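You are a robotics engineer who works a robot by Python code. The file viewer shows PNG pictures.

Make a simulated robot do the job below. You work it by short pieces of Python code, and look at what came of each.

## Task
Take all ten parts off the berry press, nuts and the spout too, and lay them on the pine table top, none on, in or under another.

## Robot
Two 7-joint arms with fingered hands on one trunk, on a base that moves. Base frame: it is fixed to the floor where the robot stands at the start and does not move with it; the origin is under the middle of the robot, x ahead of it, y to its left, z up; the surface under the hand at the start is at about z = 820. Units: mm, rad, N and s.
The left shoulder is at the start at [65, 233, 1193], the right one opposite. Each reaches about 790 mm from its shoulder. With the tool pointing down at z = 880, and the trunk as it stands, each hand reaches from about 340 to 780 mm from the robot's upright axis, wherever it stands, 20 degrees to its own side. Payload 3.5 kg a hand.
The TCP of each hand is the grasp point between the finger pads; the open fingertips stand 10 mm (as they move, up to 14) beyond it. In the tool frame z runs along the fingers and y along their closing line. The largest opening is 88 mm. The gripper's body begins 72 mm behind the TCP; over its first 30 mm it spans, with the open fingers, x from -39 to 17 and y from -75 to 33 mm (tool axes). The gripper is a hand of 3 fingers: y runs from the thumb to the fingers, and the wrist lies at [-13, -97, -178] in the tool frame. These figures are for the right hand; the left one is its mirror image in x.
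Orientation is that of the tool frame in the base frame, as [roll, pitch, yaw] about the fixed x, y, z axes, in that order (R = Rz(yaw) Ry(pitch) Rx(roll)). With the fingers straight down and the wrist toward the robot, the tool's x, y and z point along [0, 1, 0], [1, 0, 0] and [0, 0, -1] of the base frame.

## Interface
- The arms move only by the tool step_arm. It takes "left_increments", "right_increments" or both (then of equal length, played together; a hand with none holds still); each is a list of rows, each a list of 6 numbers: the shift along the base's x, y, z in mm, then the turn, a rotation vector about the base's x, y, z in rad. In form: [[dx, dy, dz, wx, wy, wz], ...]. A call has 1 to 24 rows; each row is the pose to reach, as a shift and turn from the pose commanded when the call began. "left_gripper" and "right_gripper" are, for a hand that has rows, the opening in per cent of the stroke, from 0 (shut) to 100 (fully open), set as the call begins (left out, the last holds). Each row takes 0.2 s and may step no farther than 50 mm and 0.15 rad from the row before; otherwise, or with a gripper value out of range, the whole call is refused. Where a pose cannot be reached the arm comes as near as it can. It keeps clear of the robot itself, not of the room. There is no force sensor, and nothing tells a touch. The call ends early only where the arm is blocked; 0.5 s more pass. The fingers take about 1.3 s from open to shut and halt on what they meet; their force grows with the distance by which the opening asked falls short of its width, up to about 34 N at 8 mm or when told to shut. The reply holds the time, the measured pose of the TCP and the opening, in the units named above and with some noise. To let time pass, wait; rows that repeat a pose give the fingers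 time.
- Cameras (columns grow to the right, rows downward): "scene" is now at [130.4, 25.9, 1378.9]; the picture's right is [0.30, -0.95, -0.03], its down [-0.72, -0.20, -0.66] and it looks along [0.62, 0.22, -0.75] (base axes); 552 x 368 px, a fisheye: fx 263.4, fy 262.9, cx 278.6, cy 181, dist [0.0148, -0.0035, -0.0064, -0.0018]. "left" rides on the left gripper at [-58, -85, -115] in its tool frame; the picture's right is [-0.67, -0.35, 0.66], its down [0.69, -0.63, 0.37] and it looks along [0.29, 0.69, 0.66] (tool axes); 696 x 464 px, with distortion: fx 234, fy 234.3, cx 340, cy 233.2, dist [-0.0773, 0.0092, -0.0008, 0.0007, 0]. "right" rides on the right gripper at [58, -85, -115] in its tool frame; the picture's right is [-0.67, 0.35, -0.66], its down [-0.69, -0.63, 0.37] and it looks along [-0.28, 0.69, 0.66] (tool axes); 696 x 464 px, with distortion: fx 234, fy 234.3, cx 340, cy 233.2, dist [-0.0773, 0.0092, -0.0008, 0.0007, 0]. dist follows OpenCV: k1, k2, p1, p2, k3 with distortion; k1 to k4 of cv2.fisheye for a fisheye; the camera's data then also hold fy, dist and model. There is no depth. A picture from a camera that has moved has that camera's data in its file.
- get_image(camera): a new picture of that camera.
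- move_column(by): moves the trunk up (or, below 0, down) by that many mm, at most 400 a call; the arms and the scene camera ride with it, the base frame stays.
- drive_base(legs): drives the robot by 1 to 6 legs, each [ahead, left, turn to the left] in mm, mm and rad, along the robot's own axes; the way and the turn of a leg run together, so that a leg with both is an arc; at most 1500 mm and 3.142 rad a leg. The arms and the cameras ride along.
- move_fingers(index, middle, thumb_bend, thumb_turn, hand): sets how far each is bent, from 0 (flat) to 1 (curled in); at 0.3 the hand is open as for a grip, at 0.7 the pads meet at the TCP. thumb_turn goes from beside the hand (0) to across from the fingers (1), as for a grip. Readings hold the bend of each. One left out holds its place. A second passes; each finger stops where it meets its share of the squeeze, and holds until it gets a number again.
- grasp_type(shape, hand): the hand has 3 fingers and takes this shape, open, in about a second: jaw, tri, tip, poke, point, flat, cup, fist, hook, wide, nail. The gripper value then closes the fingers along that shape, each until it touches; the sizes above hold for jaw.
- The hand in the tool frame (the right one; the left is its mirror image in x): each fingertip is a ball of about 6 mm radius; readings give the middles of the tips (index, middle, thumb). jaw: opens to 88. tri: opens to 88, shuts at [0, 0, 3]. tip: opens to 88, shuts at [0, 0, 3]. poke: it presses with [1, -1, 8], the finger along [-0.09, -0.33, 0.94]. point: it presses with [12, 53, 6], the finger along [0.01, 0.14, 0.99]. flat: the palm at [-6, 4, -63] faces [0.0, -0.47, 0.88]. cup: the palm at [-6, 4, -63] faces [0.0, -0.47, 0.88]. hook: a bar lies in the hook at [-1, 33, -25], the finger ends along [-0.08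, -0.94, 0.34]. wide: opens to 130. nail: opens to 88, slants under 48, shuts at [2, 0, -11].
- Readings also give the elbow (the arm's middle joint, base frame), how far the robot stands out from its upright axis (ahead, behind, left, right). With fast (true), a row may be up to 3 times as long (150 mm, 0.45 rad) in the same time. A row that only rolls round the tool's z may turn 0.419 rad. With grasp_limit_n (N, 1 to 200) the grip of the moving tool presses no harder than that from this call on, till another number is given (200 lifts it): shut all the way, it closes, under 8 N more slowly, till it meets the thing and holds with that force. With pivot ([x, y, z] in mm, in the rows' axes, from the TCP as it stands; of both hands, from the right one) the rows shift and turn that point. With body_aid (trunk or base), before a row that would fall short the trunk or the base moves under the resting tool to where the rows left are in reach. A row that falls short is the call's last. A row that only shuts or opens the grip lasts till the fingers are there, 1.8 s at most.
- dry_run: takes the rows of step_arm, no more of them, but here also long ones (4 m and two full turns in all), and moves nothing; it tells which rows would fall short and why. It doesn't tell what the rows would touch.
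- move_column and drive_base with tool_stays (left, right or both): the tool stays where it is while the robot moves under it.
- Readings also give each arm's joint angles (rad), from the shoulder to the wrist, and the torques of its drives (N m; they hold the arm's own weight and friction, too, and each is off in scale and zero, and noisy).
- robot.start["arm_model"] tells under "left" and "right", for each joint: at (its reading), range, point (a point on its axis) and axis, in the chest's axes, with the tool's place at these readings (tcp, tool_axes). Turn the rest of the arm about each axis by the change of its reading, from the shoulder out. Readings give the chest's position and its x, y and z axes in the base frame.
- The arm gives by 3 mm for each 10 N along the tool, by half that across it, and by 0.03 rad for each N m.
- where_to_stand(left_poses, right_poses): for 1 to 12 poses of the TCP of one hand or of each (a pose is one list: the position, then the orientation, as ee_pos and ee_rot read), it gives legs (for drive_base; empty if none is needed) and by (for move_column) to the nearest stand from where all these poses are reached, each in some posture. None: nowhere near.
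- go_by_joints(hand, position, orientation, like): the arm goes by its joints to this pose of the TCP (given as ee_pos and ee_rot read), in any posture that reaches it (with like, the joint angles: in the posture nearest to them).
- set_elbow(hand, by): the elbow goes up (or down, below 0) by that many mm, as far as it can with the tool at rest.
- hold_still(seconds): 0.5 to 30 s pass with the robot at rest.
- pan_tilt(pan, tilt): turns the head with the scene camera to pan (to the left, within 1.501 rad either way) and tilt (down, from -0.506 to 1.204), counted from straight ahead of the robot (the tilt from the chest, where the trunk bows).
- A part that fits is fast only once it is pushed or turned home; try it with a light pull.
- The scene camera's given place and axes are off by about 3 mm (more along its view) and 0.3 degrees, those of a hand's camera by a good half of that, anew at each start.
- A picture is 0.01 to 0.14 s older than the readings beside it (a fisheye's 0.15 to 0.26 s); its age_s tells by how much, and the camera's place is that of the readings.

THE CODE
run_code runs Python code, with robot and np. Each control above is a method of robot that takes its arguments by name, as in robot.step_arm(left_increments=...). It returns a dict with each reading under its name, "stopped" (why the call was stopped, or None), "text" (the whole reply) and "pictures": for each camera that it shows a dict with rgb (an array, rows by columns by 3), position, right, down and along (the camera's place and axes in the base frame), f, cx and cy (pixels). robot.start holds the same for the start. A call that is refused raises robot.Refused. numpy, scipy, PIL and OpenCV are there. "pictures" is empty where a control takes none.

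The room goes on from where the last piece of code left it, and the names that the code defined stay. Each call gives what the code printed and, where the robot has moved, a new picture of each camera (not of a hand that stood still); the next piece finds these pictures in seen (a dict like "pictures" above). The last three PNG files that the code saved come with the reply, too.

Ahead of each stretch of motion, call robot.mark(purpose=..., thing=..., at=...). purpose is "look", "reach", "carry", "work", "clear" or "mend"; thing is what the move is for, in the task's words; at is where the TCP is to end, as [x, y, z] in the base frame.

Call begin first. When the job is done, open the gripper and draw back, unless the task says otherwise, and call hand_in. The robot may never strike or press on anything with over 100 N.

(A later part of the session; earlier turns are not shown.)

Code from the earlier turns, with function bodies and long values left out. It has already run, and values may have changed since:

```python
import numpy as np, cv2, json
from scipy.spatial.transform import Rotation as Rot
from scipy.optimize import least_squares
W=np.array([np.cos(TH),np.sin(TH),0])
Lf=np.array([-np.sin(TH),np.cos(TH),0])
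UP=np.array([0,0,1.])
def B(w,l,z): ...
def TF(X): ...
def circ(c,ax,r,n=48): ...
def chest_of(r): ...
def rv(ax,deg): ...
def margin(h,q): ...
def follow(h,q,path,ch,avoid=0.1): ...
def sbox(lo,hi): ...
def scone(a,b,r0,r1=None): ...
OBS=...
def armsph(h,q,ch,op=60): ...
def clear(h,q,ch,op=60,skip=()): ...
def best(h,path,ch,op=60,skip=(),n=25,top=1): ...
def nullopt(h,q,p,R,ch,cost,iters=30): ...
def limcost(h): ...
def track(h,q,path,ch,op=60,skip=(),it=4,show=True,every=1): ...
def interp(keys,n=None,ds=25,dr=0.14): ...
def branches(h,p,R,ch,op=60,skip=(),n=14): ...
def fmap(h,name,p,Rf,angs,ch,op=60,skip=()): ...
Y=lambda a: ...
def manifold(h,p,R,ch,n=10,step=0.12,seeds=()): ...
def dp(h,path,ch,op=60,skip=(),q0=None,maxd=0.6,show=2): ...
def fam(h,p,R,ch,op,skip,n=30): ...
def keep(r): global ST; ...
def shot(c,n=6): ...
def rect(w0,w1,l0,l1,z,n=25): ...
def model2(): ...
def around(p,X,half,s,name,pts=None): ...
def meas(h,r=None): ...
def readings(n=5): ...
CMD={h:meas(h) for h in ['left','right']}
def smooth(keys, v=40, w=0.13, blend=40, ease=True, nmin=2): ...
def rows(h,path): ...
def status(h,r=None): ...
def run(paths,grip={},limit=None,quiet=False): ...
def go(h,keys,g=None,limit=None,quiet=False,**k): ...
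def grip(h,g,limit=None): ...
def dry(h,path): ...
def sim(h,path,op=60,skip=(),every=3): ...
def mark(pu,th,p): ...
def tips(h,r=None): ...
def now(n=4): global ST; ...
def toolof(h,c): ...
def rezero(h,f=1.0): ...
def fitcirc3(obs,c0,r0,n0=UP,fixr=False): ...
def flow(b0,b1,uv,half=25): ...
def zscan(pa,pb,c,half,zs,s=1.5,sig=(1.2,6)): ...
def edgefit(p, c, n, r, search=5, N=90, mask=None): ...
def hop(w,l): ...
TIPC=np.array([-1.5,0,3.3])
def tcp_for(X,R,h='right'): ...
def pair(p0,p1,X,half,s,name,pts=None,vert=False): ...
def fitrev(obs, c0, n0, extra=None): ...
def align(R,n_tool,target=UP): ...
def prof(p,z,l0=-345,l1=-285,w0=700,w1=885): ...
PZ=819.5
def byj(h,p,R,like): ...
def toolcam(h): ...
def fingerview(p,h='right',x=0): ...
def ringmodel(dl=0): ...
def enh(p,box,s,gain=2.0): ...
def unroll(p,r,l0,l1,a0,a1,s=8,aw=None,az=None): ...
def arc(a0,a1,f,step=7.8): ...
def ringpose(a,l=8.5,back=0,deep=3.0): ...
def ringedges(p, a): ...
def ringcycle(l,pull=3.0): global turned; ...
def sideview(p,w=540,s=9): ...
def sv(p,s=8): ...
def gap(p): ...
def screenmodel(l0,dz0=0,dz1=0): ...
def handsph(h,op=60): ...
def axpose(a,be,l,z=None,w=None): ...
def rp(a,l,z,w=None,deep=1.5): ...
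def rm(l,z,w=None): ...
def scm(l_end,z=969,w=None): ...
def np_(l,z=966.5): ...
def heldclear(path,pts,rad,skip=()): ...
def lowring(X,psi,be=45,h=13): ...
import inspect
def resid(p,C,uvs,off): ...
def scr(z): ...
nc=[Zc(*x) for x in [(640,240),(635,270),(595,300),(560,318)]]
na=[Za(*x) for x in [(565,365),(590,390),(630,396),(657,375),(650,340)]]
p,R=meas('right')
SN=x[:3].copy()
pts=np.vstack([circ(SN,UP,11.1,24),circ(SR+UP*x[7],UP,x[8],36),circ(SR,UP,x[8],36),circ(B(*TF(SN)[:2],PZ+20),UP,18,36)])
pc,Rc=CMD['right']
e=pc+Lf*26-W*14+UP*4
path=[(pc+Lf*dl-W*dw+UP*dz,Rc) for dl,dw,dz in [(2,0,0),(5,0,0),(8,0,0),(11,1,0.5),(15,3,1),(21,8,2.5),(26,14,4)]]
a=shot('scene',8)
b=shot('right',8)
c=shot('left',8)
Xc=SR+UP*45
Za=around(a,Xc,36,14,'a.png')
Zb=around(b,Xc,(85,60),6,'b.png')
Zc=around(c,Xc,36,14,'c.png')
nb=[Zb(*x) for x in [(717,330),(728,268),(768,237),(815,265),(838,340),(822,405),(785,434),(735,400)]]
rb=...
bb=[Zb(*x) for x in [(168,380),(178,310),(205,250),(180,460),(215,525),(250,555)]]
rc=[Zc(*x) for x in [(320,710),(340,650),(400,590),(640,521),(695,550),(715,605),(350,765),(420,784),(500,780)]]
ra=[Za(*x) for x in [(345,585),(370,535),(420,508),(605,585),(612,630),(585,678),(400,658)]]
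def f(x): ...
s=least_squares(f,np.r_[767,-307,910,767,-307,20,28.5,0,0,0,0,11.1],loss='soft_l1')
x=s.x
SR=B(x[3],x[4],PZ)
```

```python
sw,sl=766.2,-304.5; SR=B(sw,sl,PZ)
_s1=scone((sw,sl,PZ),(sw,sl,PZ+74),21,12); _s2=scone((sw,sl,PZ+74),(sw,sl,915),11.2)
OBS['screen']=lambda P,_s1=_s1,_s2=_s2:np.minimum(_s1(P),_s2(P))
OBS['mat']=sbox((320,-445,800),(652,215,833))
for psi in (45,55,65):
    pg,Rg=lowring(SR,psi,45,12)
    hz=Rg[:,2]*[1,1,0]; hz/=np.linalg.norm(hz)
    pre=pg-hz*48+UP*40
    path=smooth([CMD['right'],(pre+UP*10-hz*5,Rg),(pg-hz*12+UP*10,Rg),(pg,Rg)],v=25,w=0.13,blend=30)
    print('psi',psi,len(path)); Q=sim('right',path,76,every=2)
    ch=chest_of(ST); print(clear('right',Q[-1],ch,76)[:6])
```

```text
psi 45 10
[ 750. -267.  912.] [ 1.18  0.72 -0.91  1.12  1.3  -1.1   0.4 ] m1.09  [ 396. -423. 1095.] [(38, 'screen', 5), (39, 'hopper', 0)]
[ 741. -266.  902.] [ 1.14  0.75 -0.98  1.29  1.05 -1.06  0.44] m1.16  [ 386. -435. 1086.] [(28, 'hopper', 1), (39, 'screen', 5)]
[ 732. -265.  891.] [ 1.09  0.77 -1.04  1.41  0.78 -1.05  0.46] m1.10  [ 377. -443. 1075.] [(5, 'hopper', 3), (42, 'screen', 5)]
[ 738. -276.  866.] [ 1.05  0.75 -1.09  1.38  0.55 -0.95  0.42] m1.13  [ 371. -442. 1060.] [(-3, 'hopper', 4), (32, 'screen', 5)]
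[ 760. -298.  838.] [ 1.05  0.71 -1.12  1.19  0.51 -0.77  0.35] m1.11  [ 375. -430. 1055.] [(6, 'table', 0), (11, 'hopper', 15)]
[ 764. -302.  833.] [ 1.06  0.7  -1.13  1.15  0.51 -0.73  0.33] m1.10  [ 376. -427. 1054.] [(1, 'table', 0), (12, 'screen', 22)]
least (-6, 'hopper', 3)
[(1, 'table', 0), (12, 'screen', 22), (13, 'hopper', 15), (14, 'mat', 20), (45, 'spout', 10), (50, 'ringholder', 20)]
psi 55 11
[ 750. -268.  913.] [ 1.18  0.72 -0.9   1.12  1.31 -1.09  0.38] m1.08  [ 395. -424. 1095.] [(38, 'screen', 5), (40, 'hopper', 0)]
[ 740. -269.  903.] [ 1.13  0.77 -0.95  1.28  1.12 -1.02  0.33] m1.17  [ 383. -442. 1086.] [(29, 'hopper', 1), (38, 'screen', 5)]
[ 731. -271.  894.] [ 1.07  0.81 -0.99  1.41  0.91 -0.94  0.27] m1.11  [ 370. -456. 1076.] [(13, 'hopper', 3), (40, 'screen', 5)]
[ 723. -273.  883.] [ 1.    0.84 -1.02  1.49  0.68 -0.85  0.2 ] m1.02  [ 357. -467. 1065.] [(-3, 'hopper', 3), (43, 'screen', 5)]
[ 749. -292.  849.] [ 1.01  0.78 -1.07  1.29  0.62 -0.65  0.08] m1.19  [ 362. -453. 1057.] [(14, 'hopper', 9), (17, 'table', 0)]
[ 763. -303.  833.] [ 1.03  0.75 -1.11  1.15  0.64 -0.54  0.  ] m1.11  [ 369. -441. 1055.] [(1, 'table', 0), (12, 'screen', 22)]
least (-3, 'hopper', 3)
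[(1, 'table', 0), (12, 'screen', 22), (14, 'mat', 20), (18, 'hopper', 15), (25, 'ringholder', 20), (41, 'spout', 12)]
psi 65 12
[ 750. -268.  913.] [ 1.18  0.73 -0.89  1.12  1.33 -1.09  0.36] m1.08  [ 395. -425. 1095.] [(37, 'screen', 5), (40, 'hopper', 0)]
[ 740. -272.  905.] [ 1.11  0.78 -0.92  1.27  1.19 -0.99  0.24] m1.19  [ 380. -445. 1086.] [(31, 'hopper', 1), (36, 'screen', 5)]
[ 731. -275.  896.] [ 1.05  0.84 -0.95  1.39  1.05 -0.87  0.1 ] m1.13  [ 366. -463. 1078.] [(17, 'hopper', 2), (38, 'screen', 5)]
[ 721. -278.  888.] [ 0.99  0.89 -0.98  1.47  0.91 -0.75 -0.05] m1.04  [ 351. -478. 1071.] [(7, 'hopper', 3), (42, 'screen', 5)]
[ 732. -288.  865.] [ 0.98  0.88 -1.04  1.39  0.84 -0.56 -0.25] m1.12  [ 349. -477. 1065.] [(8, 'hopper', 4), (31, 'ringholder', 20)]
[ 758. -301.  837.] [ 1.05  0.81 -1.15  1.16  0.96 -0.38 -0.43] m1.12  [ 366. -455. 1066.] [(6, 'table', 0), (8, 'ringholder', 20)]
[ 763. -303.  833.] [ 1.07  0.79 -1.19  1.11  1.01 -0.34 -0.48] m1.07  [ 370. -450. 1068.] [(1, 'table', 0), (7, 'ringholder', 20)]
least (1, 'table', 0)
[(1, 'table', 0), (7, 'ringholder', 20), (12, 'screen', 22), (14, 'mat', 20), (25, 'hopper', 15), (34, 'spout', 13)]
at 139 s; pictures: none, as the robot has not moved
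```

```python
psi=58
pg,Rg=lowring(SR,psi,45,12)
hz=Rg[:,2]*[1,1,0]; hz/=np.linalg.norm(hz)
Rm=(Rot.from_matrix(Rg)*Rot.from_rotvec(0.25*(Rot.from_matrix(Rg).inv()*Rot.from_matrix(CMD['right'][1])).as_rotvec())).as_matrix()
path=smooth([CMD['right'],(pg-hz*18+UP*72-Lf*4,Rm),(pg-hz*8+UP*35,Rg),(pg-hz*3+UP*14,Rg)],v=22,w=0.12,blend=24)
Q=sim('right',path,76,every=1)
RP=B(695,-318,PZ)
for psi2 in (40,45,50,58):
    pq,Rq=lowring(RP,psi2,45,12)
    p2=smooth([(pg,Rg),(pg+UP*112,Rg),(pq+UP*112,Rq),(pq,Rq)],v=25,blend=30)
    ch=chest_of(ST); Q2,E=follow('right',Q[-1],p2,ch)
    print(psi2,[min(clear('right',q,ch,60,('table',))[0] for q in Q2)],clear('right',Q2[-1],ch,76)[:6],min(margin('right',q).min() for q in Q2))
```

```text
[ 752. -270.  914.] [ 1.19  0.72 -0.89  1.1   1.33 -1.09  0.36] m1.07  [ 396. -424. 1096.] [(37, 'screen', 5), (42, 'hopper', 0)]
[ 751. -275.  912.] [ 1.16  0.75 -0.91  1.16  1.26 -1.05  0.3 ] m1.12  [ 390. -432. 1093.] [(34, 'screen', 5), (43, 'hopper', 0)]
[ 750. -281.  911.] [ 1.14  0.77 -0.92  1.21  1.2  -1.    0.24] m1.17  [ 385. -440. 1090.] [(31, 'screen', 5), (43, 'hopper', 0)]
[ 750. -286.  909.] [ 1.12  0.8  -0.93  1.26  1.13 -0.95  0.17] m1.20  [ 380. -448. 1088.] [(28, 'screen', 5), (42, 'hopper', 1)]
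[ 749. -291.  907.] [ 1.09  0.82 -0.95  1.3   1.06 -0.9   0.11] m1.21  [ 374. -456. 1085.] [(25, 'screen', 5), (40, 'hopper', 1)]
[ 749. -296.  903.] [ 1.07  0.84 -0.96  1.34  0.98 -0.83  0.04] m1.18  [ 368. -462. 1082.] [(23, 'screen', 5), (37, 'hopper', 2)]
[ 752. -298.  888.] [ 1.04  0.83 -0.98  1.32  0.89 -0.74 -0.05] m1.19  [ 364. -462. 1073.] [(23, 'screen', 5), (27, 'hopper', 3)]
[ 756. -299.  868.] [ 1.02  0.8  -1.01  1.27  0.79 -0.63 -0.13] m1.20  [ 362. -457. 1062.] [(16, 'hopper', 4), (21, 'screen', 22)]
[ 760. -300.  853.] [ 1.01  0.78 -1.02  1.22  0.76 -0.57 -0.16] m1.18  [ 363. -452. 1056.] [(18, 'screen', 22), (19, 'hopper', 4)]
[ 761. -301.  847.] [ 1.    0.77 -1.02  1.2   0.75 -0.55 -0.17] m1.16  [ 363. -449. 1054.] [(15, 'table', 0), (16, 'screen', 22)]
least (15, 'table', 0)
40 [(3, 'mat', 11)] [(1, 'mat', 10), (1, 'table', 10), (10, 'screen', 5), (32, 'hopper', 15), (36, 'spout', 10), (47, 'ringholder', 20)] 0.7975317927581471
45 [(4, 'mat', 11)] [(1, 'table', 0), (2, 'mat', 11), (14, 'screen', 5), (32, 'spout', 10), (36, 'hopper', 15), (36, 'ringholder', 20)] 0.787803259169197
50 [(5, 'mat', 11)] [(1, 'table', 0), (3, 'mat', 11), (17, 'screen', 5), (26, 'ringholder', 20), (28, 'spout', 10), (40, 'hopper', 15)] 0.7853045641084047
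58 [(7, 'mat', 11)] [(1, 'table', 0), (5, 'mat', 11), (10, 'ringholder', 20), (22, 'spout', 10), (23, 'screen', 5), (45, 'hopper', 9)] 0.7966522918776704
at 139 s; pictures: none, as the robot has not moved
```

```python
mark('reach','ring nut',pg)
run({'right':path},{'right':58})
print(ST['right_fingertips'])
b=shot('right',6); c=shot('left',6)
p,R=meas('right')
pts=np.vstack([circ(SR+UP*19.5,UP,28.6,48),circ(SR,UP,28.6,48),circ(B(sw,sl,914.8),UP,11.2,24)]+[p+R@np.array(t) for t in ST['right_fingertips']])
Zb=around(b,SR+UP*30,(150,130),3.5,'b.png',pts); Zc=around(c,SR+UP*30,45,12,'c.png',pts)
print([TF(p+R@np.array(t)) for t in ST['right_fingertips']])
```

```text
right t 141.6 at [ 760.6 -301.3  845.7] off [-0.2 -0.2 -1.1] rot off [ 0.1 -0.1 -0. ] grip 74.5 q [ 0.99  0.77 -1.    1.22  0.75 -0.56 -0.18] elbow [ 360. -449. 1051.] chest z 1175.0
[[5.1, 44.1, 3.3], [-8.8, 44.2, 2.3], [-0.1, -43.8, 2.9]]
b.png box (182, 153, 482, 413) scale 3.5
c.png box (513, 43, 603, 133) scale 12
[array([ 782.9, -263.2,  839.9]), array([ 790.7, -268. ,  850.4]), array([ 739.2, -339.6,  843.6])]
at 142 s; pictures: scene, right, b.png, c.png
```

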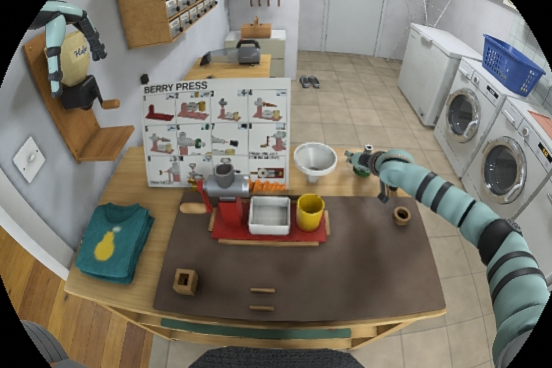

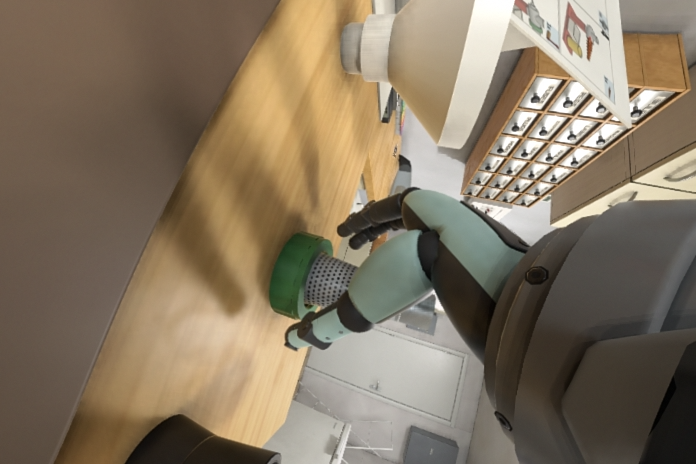

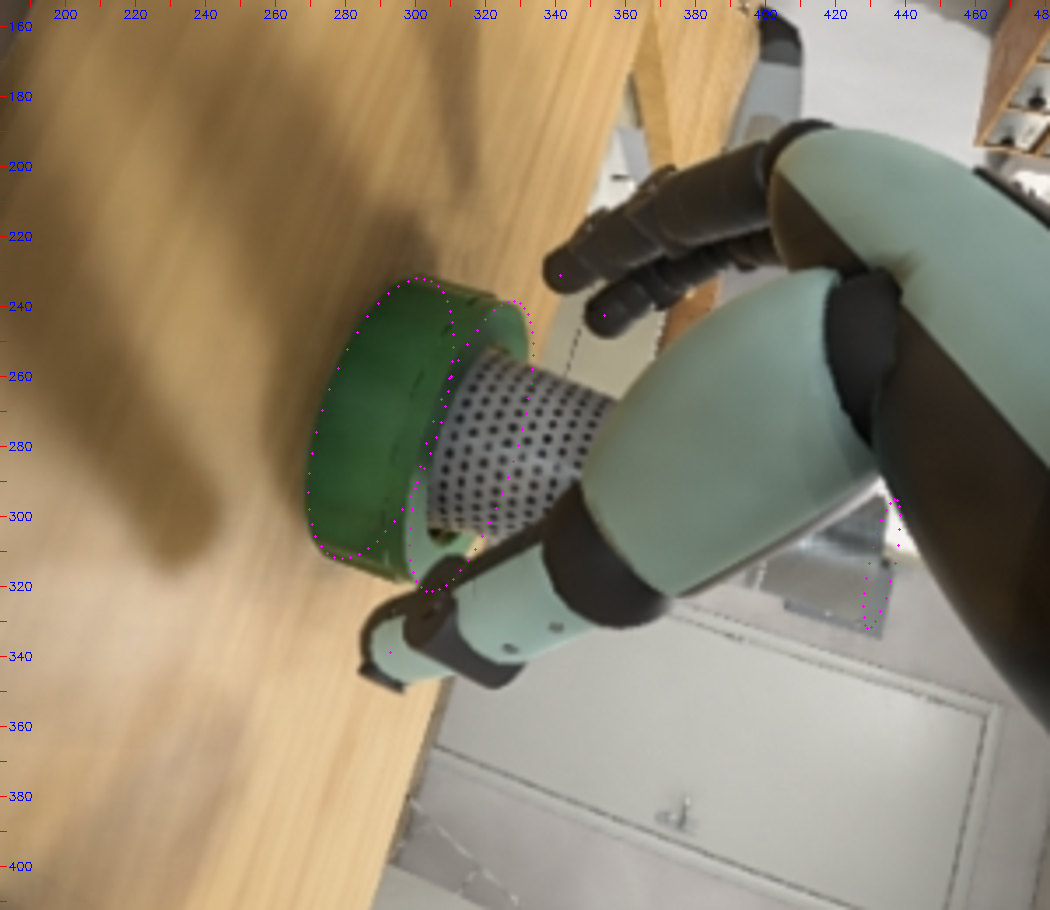

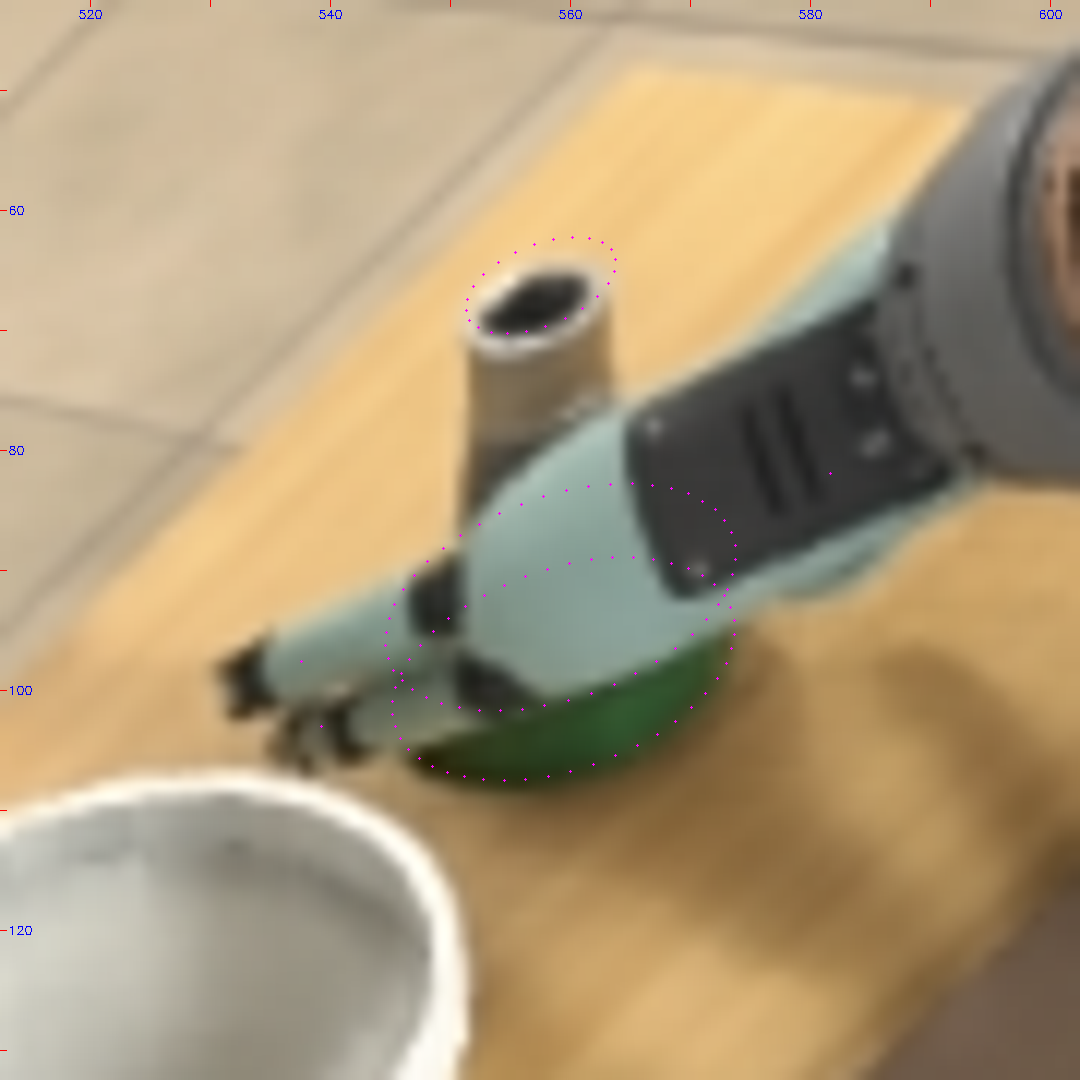

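```python
pg2=pg+UP*1.2+hz*1.0
go('right',[(pg2,Rg)],v=7)
print(ST['right_joint torques'])
grip('right',0,14)
print(ST['right_fingertips'],ST['right_joint torques'])
b=shot('right',6); p,R=meas('right')
pts=np.vstack([circ(SR+UP*19.5,UP,28.6,48),circ(SR,UP,28.6,48),circ(B(sw,sl,914.8),UP,11.2,24)]+[p+R@np.array(t) for t in ST['right_fingertips']])
Zb=around(b,SR+UP*30,(120,100),4.5,'b.png',pts)
print([TF(p+R@np.array(t)) for t in ST['right_fingertips']])
```

```text
right t 142.6 at [ 764.9 -304.4  834.3] off [ 0.7 -1.1  0.3] rot off [ 0.1 -0.1 -0. ] grip 74.5 q [ 0.99  0.75 -1.01  1.16  0.74 -0.52 -0.2 ] elbow [ 360. -442. 1047.] chest z 1174.9
[13.45, 5.64, 5.79, 2.35, -0.17, 0.31, -0.01]
right t 143.9 at [ 764.8 -304.4  834.4] off [ 0.7 -1.2  0.4] rot off [ 0.1 -0.1 -0. ] grip 54.0 q [ 0.99  0.75 -1.01  1.16  0.74 -0.52 -0.2 ] elbow [ 360. -442. 1047.] chest z 1175.0
[[4.6, 31.7, 3.6], [-8.8, 31.2, 3.2], [0.7, -34.8, 3.6]] [13.63, 5.64, 6.07, 2.03, -0.12, 0.39, -0.04]
b.png box (231, 184, 471, 384) scale 4.5
[array([ 781.1, -277.2,  828.7]), array([ 788.6, -282.5,  838.5]), array([ 748.1, -335. ,  831.2])]
at 144 s; pictures: scene, right, b.png
```

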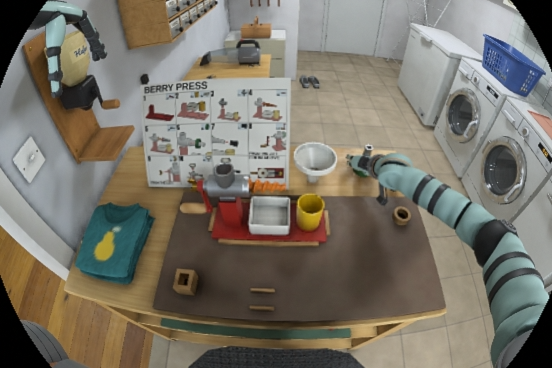

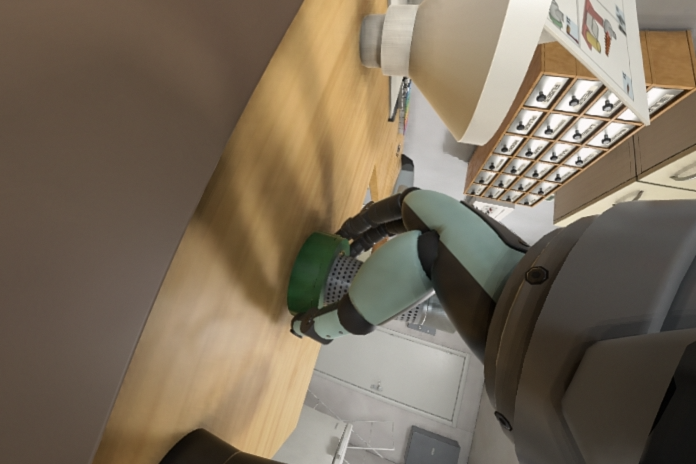

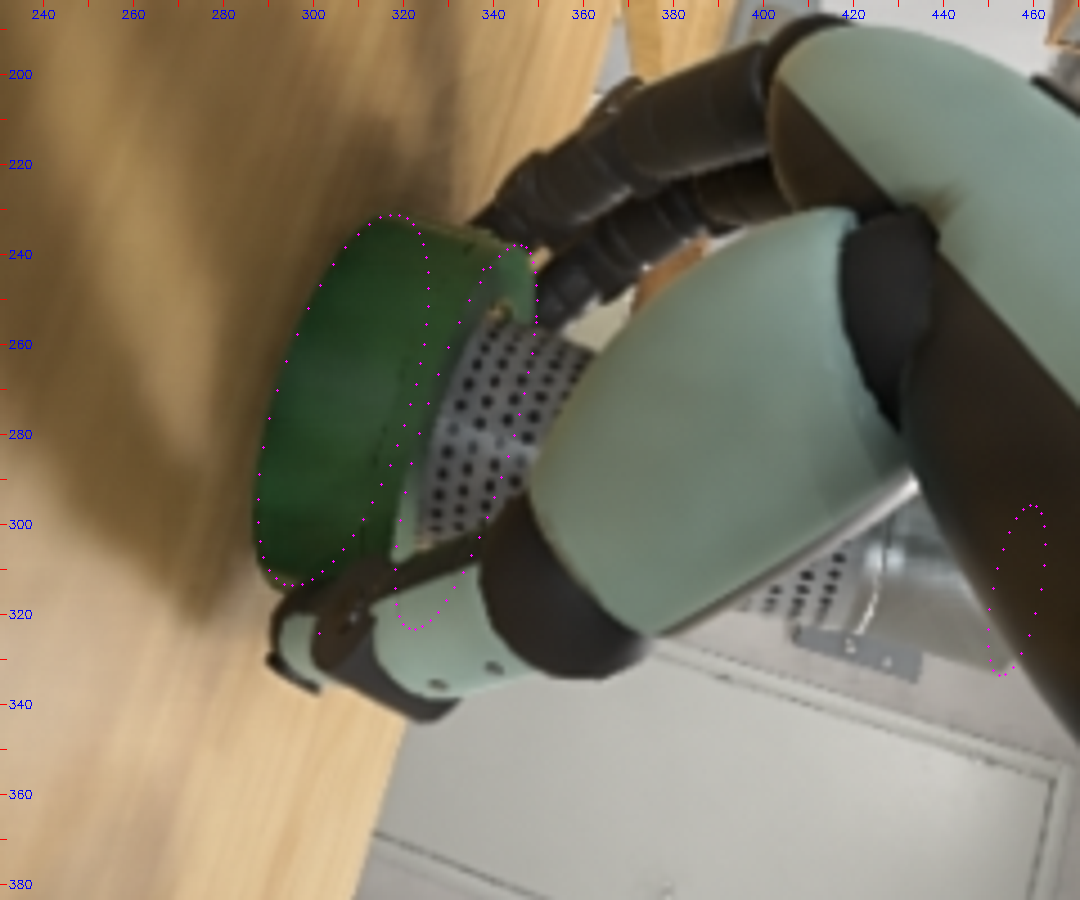

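```python
p,R=meas('right'); ringT=R.T@(SR-p); nR=R.T@UP
pc,Rc=CMD['right']
RP=B(697,-320,PZ); pq,Rq=lowring(RP,48,45,12)
mark('carry','ring nut',pq)
run({'right':[(pc+UP*z,Rc) for z in (3,8,14,21,29,37,43)]})
b=shot('right',6); c=shot('left',6); p,R=meas('right'); X=p+R@ringT; n=R@nR
pts=np.vstack([circ(X+n*19.5,n,28.6,48),circ(X,n,28.6,48),circ(B(sw,sl,914.8),UP,11.2,24),circ(SR,UP,23,36)])
Zb=around(b,X+UP*0,(120,100),4.5,'b.png',pts); Zc=around(c,SR+UP*50,45,12,'c.png',pts)
print(ST['right_fingertips'])
```

```text
right t 145.7 at [ 763.7 -303.   876.7] off [-0.5  0.2 -0.3] rot off [ 0.  -0.1 -0.1] grip 52.1 q [ 1.05  0.83 -1.04  1.27  0.82 -0.61 -0.15] elbow [ 362. -460. 1074.] chest z 1174.4
b.png box (188, 168, 428, 368) scale 4.5
c.png box (513, 37, 603, 127) scale 12
[[4.5, 31.0, 3.2], [-10.5, 29.8, 3.9], [0.4, -34.0, 2.7]]
at 146 s; pictures: scene, right, b.png, c.png
```

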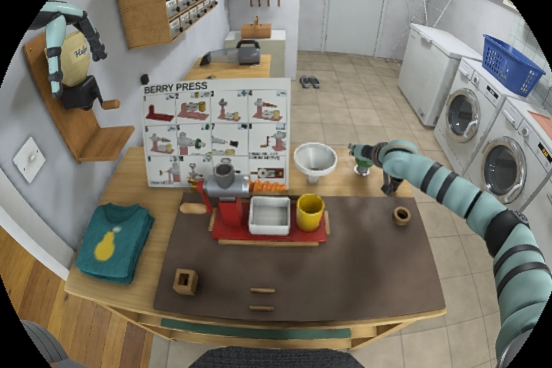

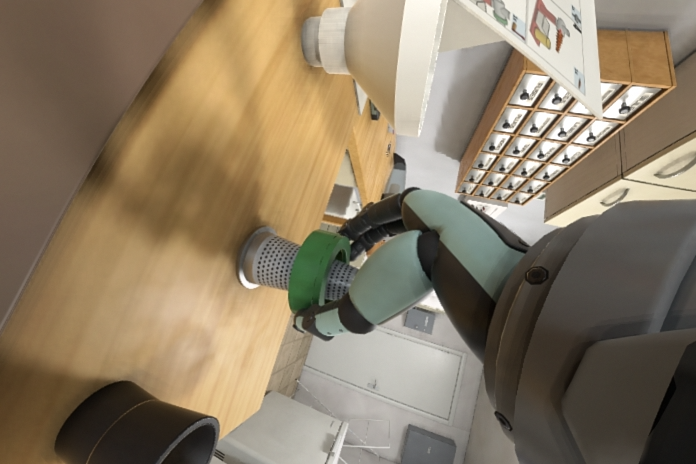

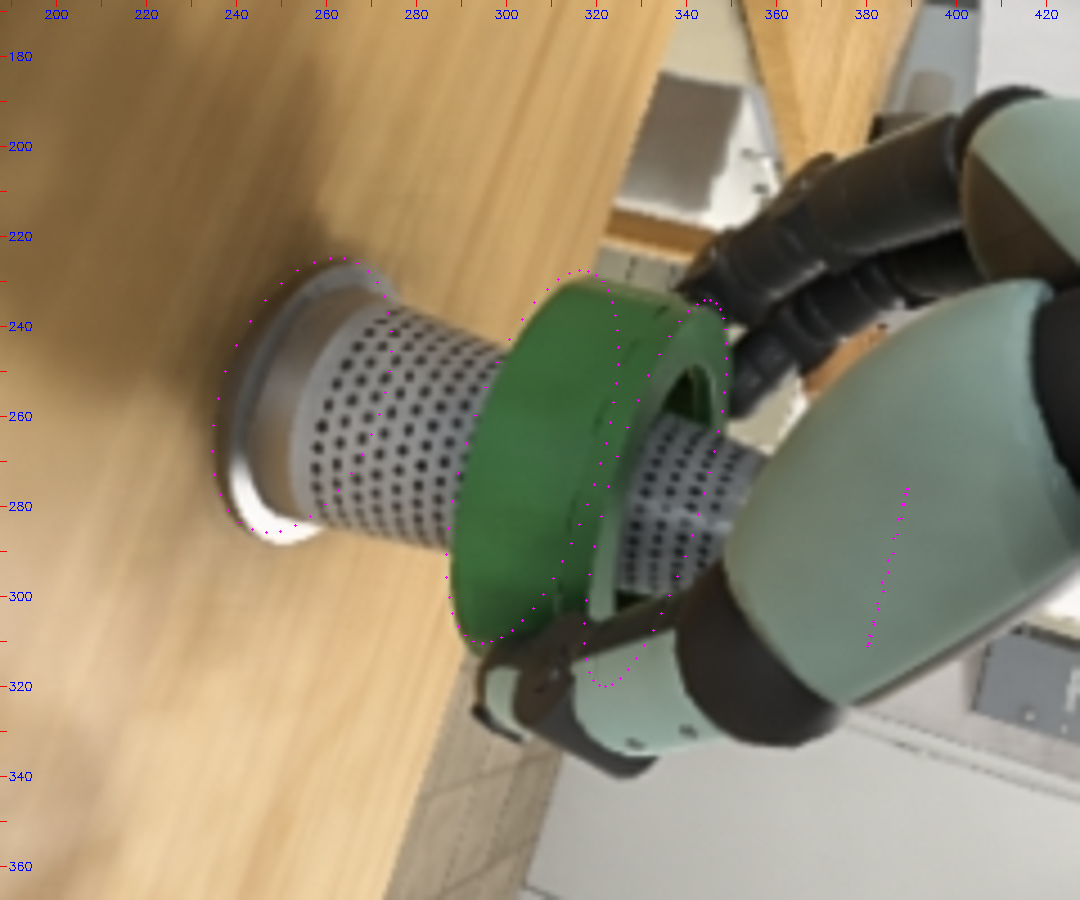

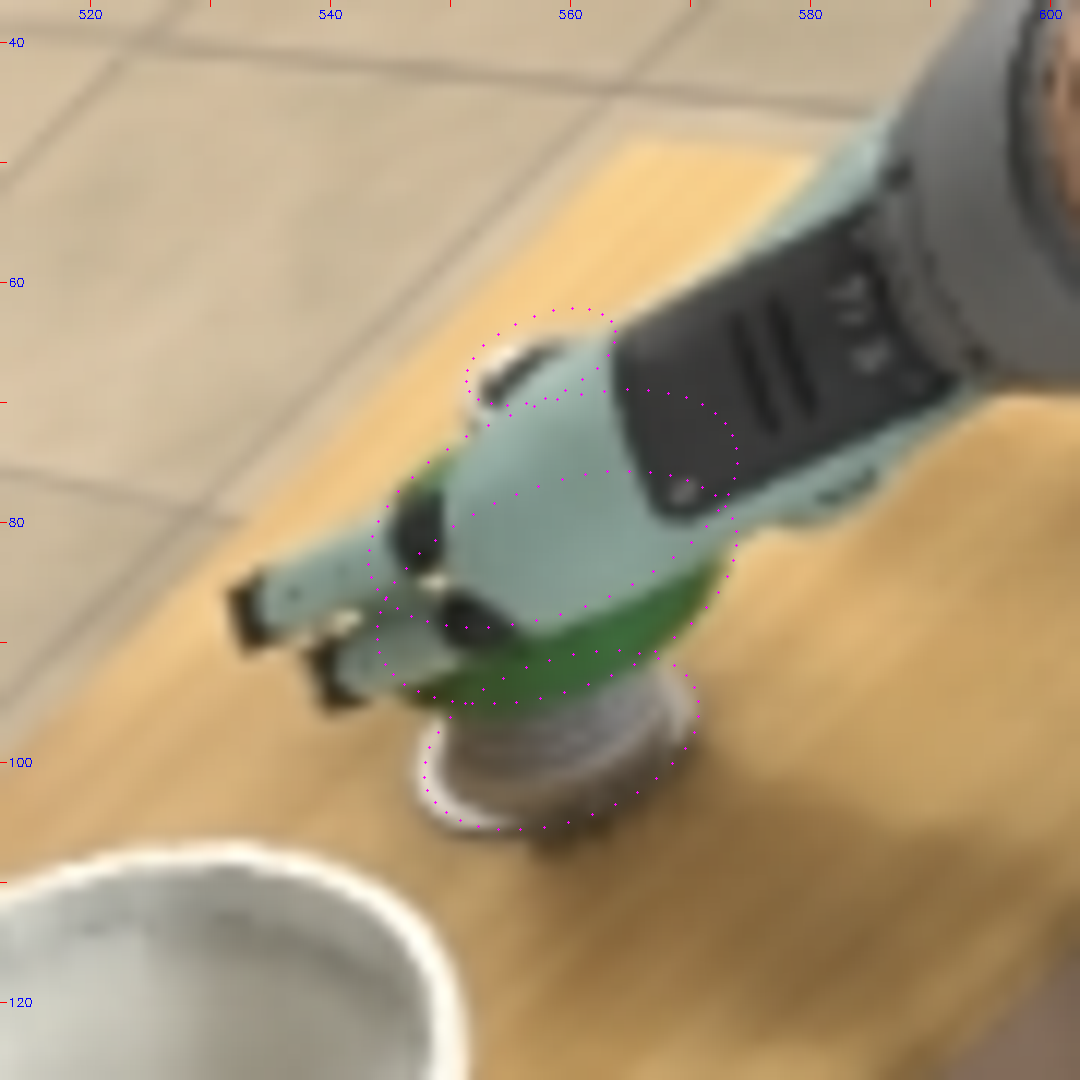

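```python
pc,Rc=CMD['right']; p,R=meas('right')
pq=RP-Rq@ringT
top=pc+UP*75
go('right',[(top,Rc),(pq*[1,1,0]+UP*top[2],Rq),(pq+UP*5,Rq)],v=26,blend=24)
b=shot('right',4); p,R=meas('right'); X=p+R@ringT; n=R@nR
pts=np.vstack([circ(X+n*19.5,n,28.6,48),circ(X,n,28.6,48),circ(B(sw,sl,914.8),UP,11.2,24),circ(SR,UP,23,36)])
Zb=around(b,X+UP*0,(120,100),4.5,'b.png',pts)
print(ST['right_fingertips'],ST['right_joint torques'],TF(X))
```

```text
right t 148.2 at [ 694.3 -320.4  839.9] off [-1.4 -0.7  0.5] rot off [ 0.   0.  -0.1] grip 51.8 q [ 0.83  0.88 -0.96  1.56  0.48 -0.87  0.32] elbow [ 322. -486. 1038.] chest z 1174.3
b.png box (188, 169, 428, 369) scale 4.5
[[4.5, 31.0, 3.2], [-10.5, 29.8, 3.9], [0.4, -34.0, 2.7]] [11.17, 6.06, 6.76, 2.73, -0.33, 0.09, -0.02] [ 695.6 -320.7  825. ]
at 148 s; pictures: scene, right, b.png
```

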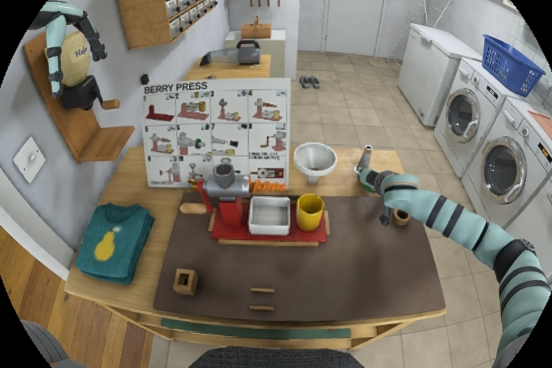

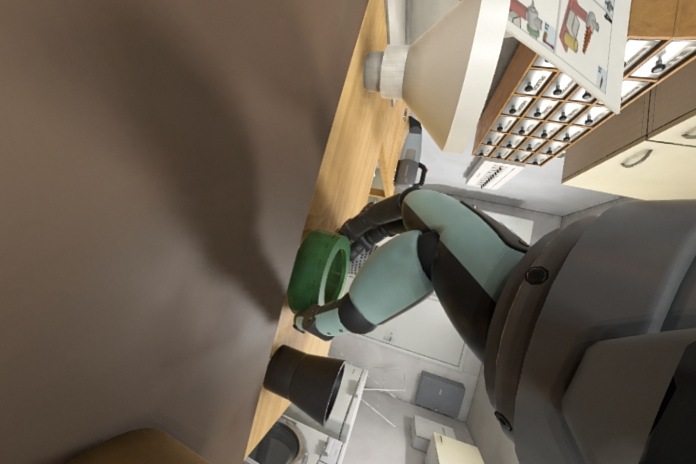

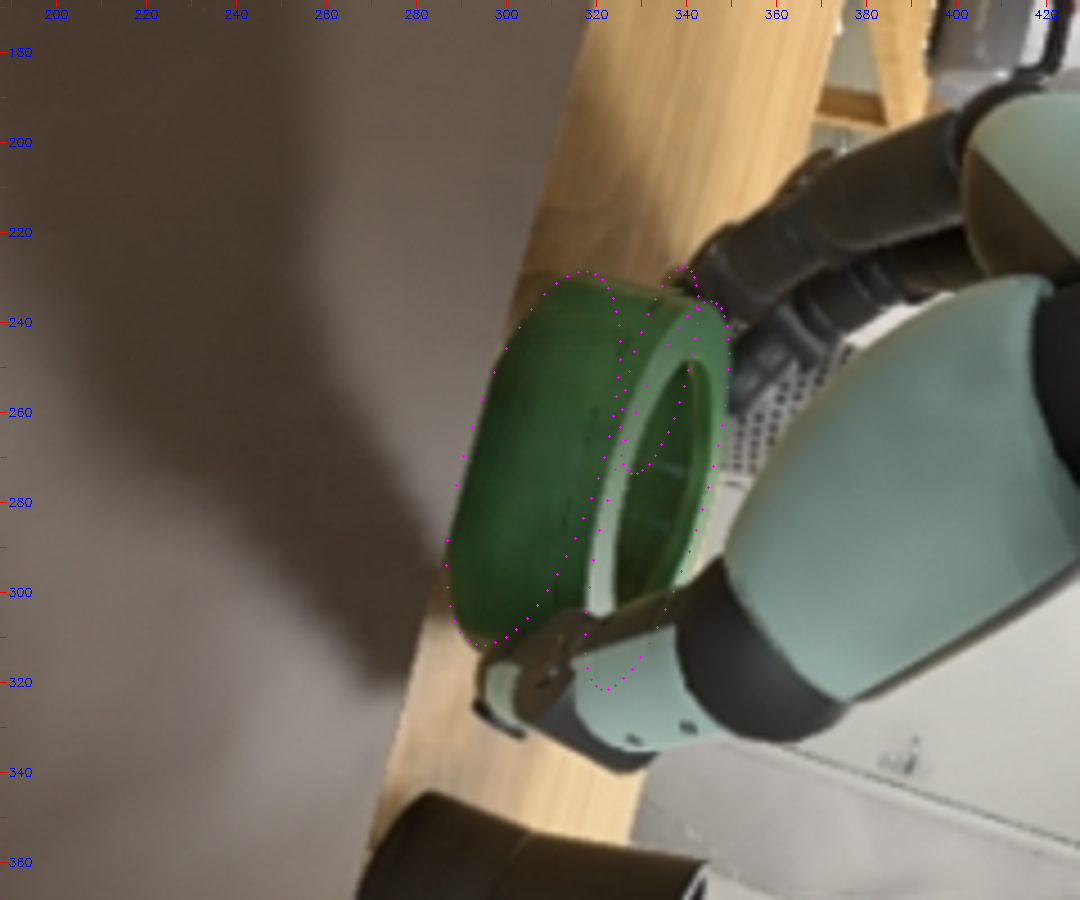

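```python
pc,Rc=CMD['right']
go('right',[(pc-UP*5.8,Rc)],v=4); print(ST['right_joint torques'])
p,R=meas('right'); RPm=p+R@ringT; print(TF(RPm))
mark('clear','ring nut',CMD['right'][0])
grip('right',52)
OBS['ring']=scone((*TF(RPm)[:2],PZ),(*TF(RPm)[:2],839),28.6)
CP=B(560,-124,843)
for yaw in (-15,0,15):
    Ry=Y(yaw); pre=tcp_for(CP*[1,1,0]+UP*935,Ry)
    pc,Rc=CMD['right']; hz=Rc[:,2]*[1,1,0]; hz/=np.linalg.norm(hz)
    path=smooth([CMD['right'],(pc+UP*45-hz*12,Rc),(B(620,-270,950),rv(UP,0)@Rot.from_matrix([Rc,Ry]).mean().as_matrix()),(pre+UP*28-Lf*25,Ry),(pre,Ry)],v=40,w=0.13,blend=40)
    print(yaw,len(path)); Q=sim('right',path,76,skip=('table','mat'),every=2)
```

```text
right t 149.2 at [ 696.2 -320.5  834.3] off [ 0.4 -0.8  0.7] rot off [ 0.   0.  -0.1] grip 51.8 q [ 0.82  0.87 -0.96  1.54  0.46 -0.86  0.32] elbow [ 319. -484. 1036.] chest z 1174.4
[10.82, 5.43, 5.89, 2.22, -0.22, 0.21, -0.05]
[ 697.4 -320.8  819.4]
right t 150.5 at [ 696.2 -320.5  834.1] off [ 0.4 -0.8  0.5] rot off [ 0.   0.  -0.1] grip 68.4 q [ 0.82  0.87 -0.96  1.54  0.46 -0.86  0.32] elbow [ 319. -484. 1036.] chest z 1174.4
-15 14
[ 692. -316.  852.] [ 0.84  0.89 -0.95  1.59  0.51 -0.92  0.33] m0.92  [ 323. -490. 1040.] [(11, 'ring', 0), (18, 'screen', 5)]
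[ 668. -300.  899.] [ 0.84  0.9  -0.85  1.77  0.66 -1.22  0.54] m0.74  [ 323. -494. 1046.] [(35, 'hopper', 2), (46, 'screen', 5)]
[ 643. -284.  925.] [ 0.83  0.86 -0.75  1.88  0.79 -1.52  0.83] m0.63  [ 326. -486. 1039.] [(49, 'hopper', 0), (70, 'screen', 5)]
[ 619. -266.  949.] [ 0.84  0.79 -0.66  1.97  0.94 -1.83  1.14] m0.55  [ 333. -470. 1030.] [(64, 'hopper', 0), (99, 'cup', 20)]
[ 596. -222.  956.] [ 0.86  0.63 -0.63  1.98  1.07 -2.16  1.51] m0.53  [ 348. -429. 1010.] [(59, 'hopper', 0), (71, 'cup', 10)]
[ 574. -176.  962.] [ 0.87  0.44 -0.59  1.98  1.22 -2.51  1.93] m0.35  [ 356. -378.  990.] [(40, 'cup', 10), (63, 'hopper', 0)]
[ 560. -130.  947.] [ 0.87  0.3  -0.63  1.92  1.24 -2.63  2.19] m0.23  [ 354. -337.  976.] [(22, 'cup', 10), (44, 'auger', 22)]
[ 560. -123.  938.] [ 0.87  0.3  -0.66  1.9   1.2  -2.58  2.18] m0.28  [ 355. -336.  977.] [(16, 'cup', 10), (34, 'auger', 22)]
least (11, 'ring', 0)
0 12
[ 692. -316.  853.] [ 0.84  0.89 -0.95  1.59  0.51 -0.92  0.33] m0.92  [ 323. -490. 1041.] [(11, 'ring', 0), (18, 'screen', 5)]
[ 664. -297.  903.] [ 0.85  0.92 -0.85  1.79  0.71 -1.23  0.54] m0.72  [ 323. -497. 1051.] [(37, 'hopper', 2), (52, 'screen', 5)]
[ 633. -278.  936.] [ 0.86  0.9  -0.75  1.92  0.91 -1.53  0.84] m0.59  [ 327. -493. 1052.] [(53, 'hopper', 0), (82, 'ringholder', 10)]
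[ 604. -238.  954.] [ 0.89  0.81 -0.7   1.99  1.07 -1.83  1.2 ] m0.52  [ 342. -470. 1043.] [(57, 'hopper', 0), (96, 'cup', 10)]
[ 577. -182.  962.] [ 0.94  0.66 -0.7   2.02  1.22 -2.1   1.62] m0.50  [ 361. -431. 1031.] [(49, 'cup', 10), (60, 'hopper', 0)]
[ 560. -130.  947.] [ 0.96  0.53 -0.76  1.98  1.24 -2.21  1.89] m0.53  [ 371. -393. 1017.] [(23, 'cup', 0), (49, 'auger', 22)]
[ 560. -122.  938.] [ 0.96  0.51 -0.79  1.96  1.2  -2.18  1.89] m0.55  [ 371. -387. 1014.] [(16, 'cup', 10), (39, 'auger', 22)]
least (11, 'ring', 0)
15 11
[ 692. -316.  852.] [ 0.84  0.89 -0.95  1.59  0.51 -0.92  0.33] m0.92  [ 323. -490. 1041.] [(11, 'ring', 0), (18, 'screen', 5)]
[ 661. -296.  906.] [ 0.87  0.94 -0.86  1.8   0.76 -1.2   0.51] m0.71  [ 324. -501. 1059.] [(37, 'hopper', 1), (56, 'screen', 5)]
[ 626. -273.  943.] [ 0.89  0.96 -0.77  1.94  1.01 -1.46  0.77] m0.58  [ 327. -503. 1068.] [(56, 'hopper', 0), (89, 'ringholder', 10)]
[ 594. -218.  957.] [ 0.95  0.86 -0.76  2.    1.17 -1.7   1.13] m0.51  [ 347. -478. 1063.] [(54, 'hopper', 0), (74, 'cup', 0)]
[ 563. -152.  962.] [ 1.    0.73 -0.78  2.03  1.28 -1.87  1.51] m0.49  [ 369. -441. 1054.] [(38, 'cup', 0), (62, 'auger', 1)]
[ 560. -123.  938.] [ 1.    0.64 -0.84  1.98  1.2  -1.86  1.56] m0.53  [ 372. -419. 1038.] [(16, 'cup', 10), (37, 'auger', 3)]
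least (11, 'ring', 0)
at 151 s; pictures: scene, right
```

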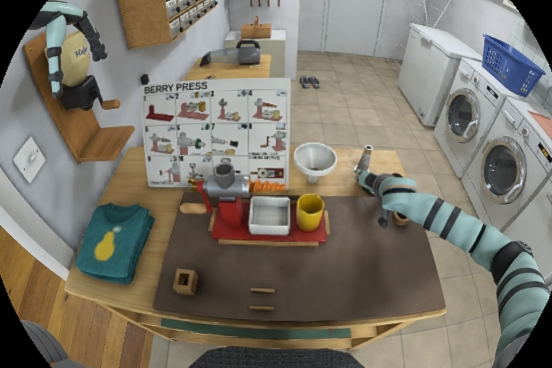

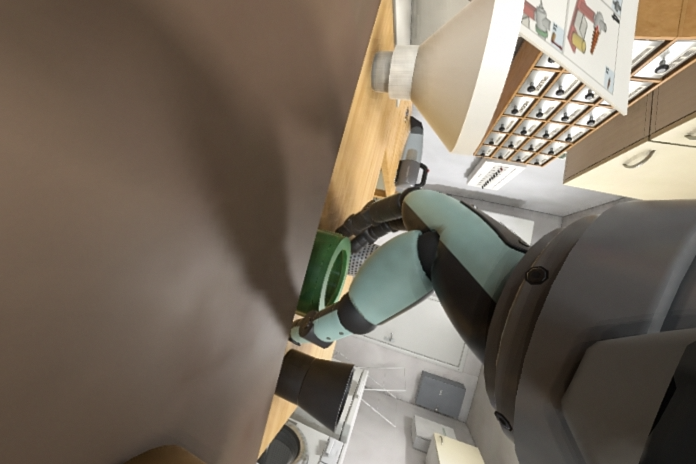

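```python
Ry=Y(15); pre=tcp_for(CP*[1,1,0]+UP*935,Ry)
pc,Rc=CMD['right']; hz=Rc[:,2]*[1,1,0]; hz/=np.linalg.norm(hz)
mark('reach','cup',pre-UP*35)
path=[(pc+UP*6,Rc)]+smooth([(pc+UP*6,Rc),(pc+UP*45-hz*10,Rc),(B(620,-270,950),Rot.from_matrix([Rc,Ry]).mean().as_matrix()),(pre+UP*28-Lf*25,Ry),(pre,Ry)],v=36,w=0.13,blend=40)
run({'right':path},{'right':58})
a=shot('scene',6); b=shot('right',6); c=shot('left',6); p,R=meas('right')
pts=np.vstack([circ(CP*[1,1,0]+UP*917.5,UP,30,48),circ(CP,UP,28,48)])
Zb=around(b,CP+UP*50,(130,120),4,'b.png',pts); Zc=around(c,CP+UP*50,45,12,'c.png',pts); Za=around(a,B(730,-300,850),(70,45),8,'a.png')
```

```text
right t 153.5 at [ 558.3 -124.2  938.6] off [-1.3 -1.6  0.3] rot off [-0.1 -0.1  0.3] grip 76.7 q [ 1.03  0.68 -0.88  2.    1.21 -1.83  1.58] elbow [ 374. -426. 1049.] chest z 1173.4
b.png box (161, 169, 421, 409) scale 4
c.png box (541, 128, 631, 218) scale 12
a.png box (294, 126, 434, 216) scale 8
at 153 s; pictures: scene, right, b.png, c.png, a.png
```

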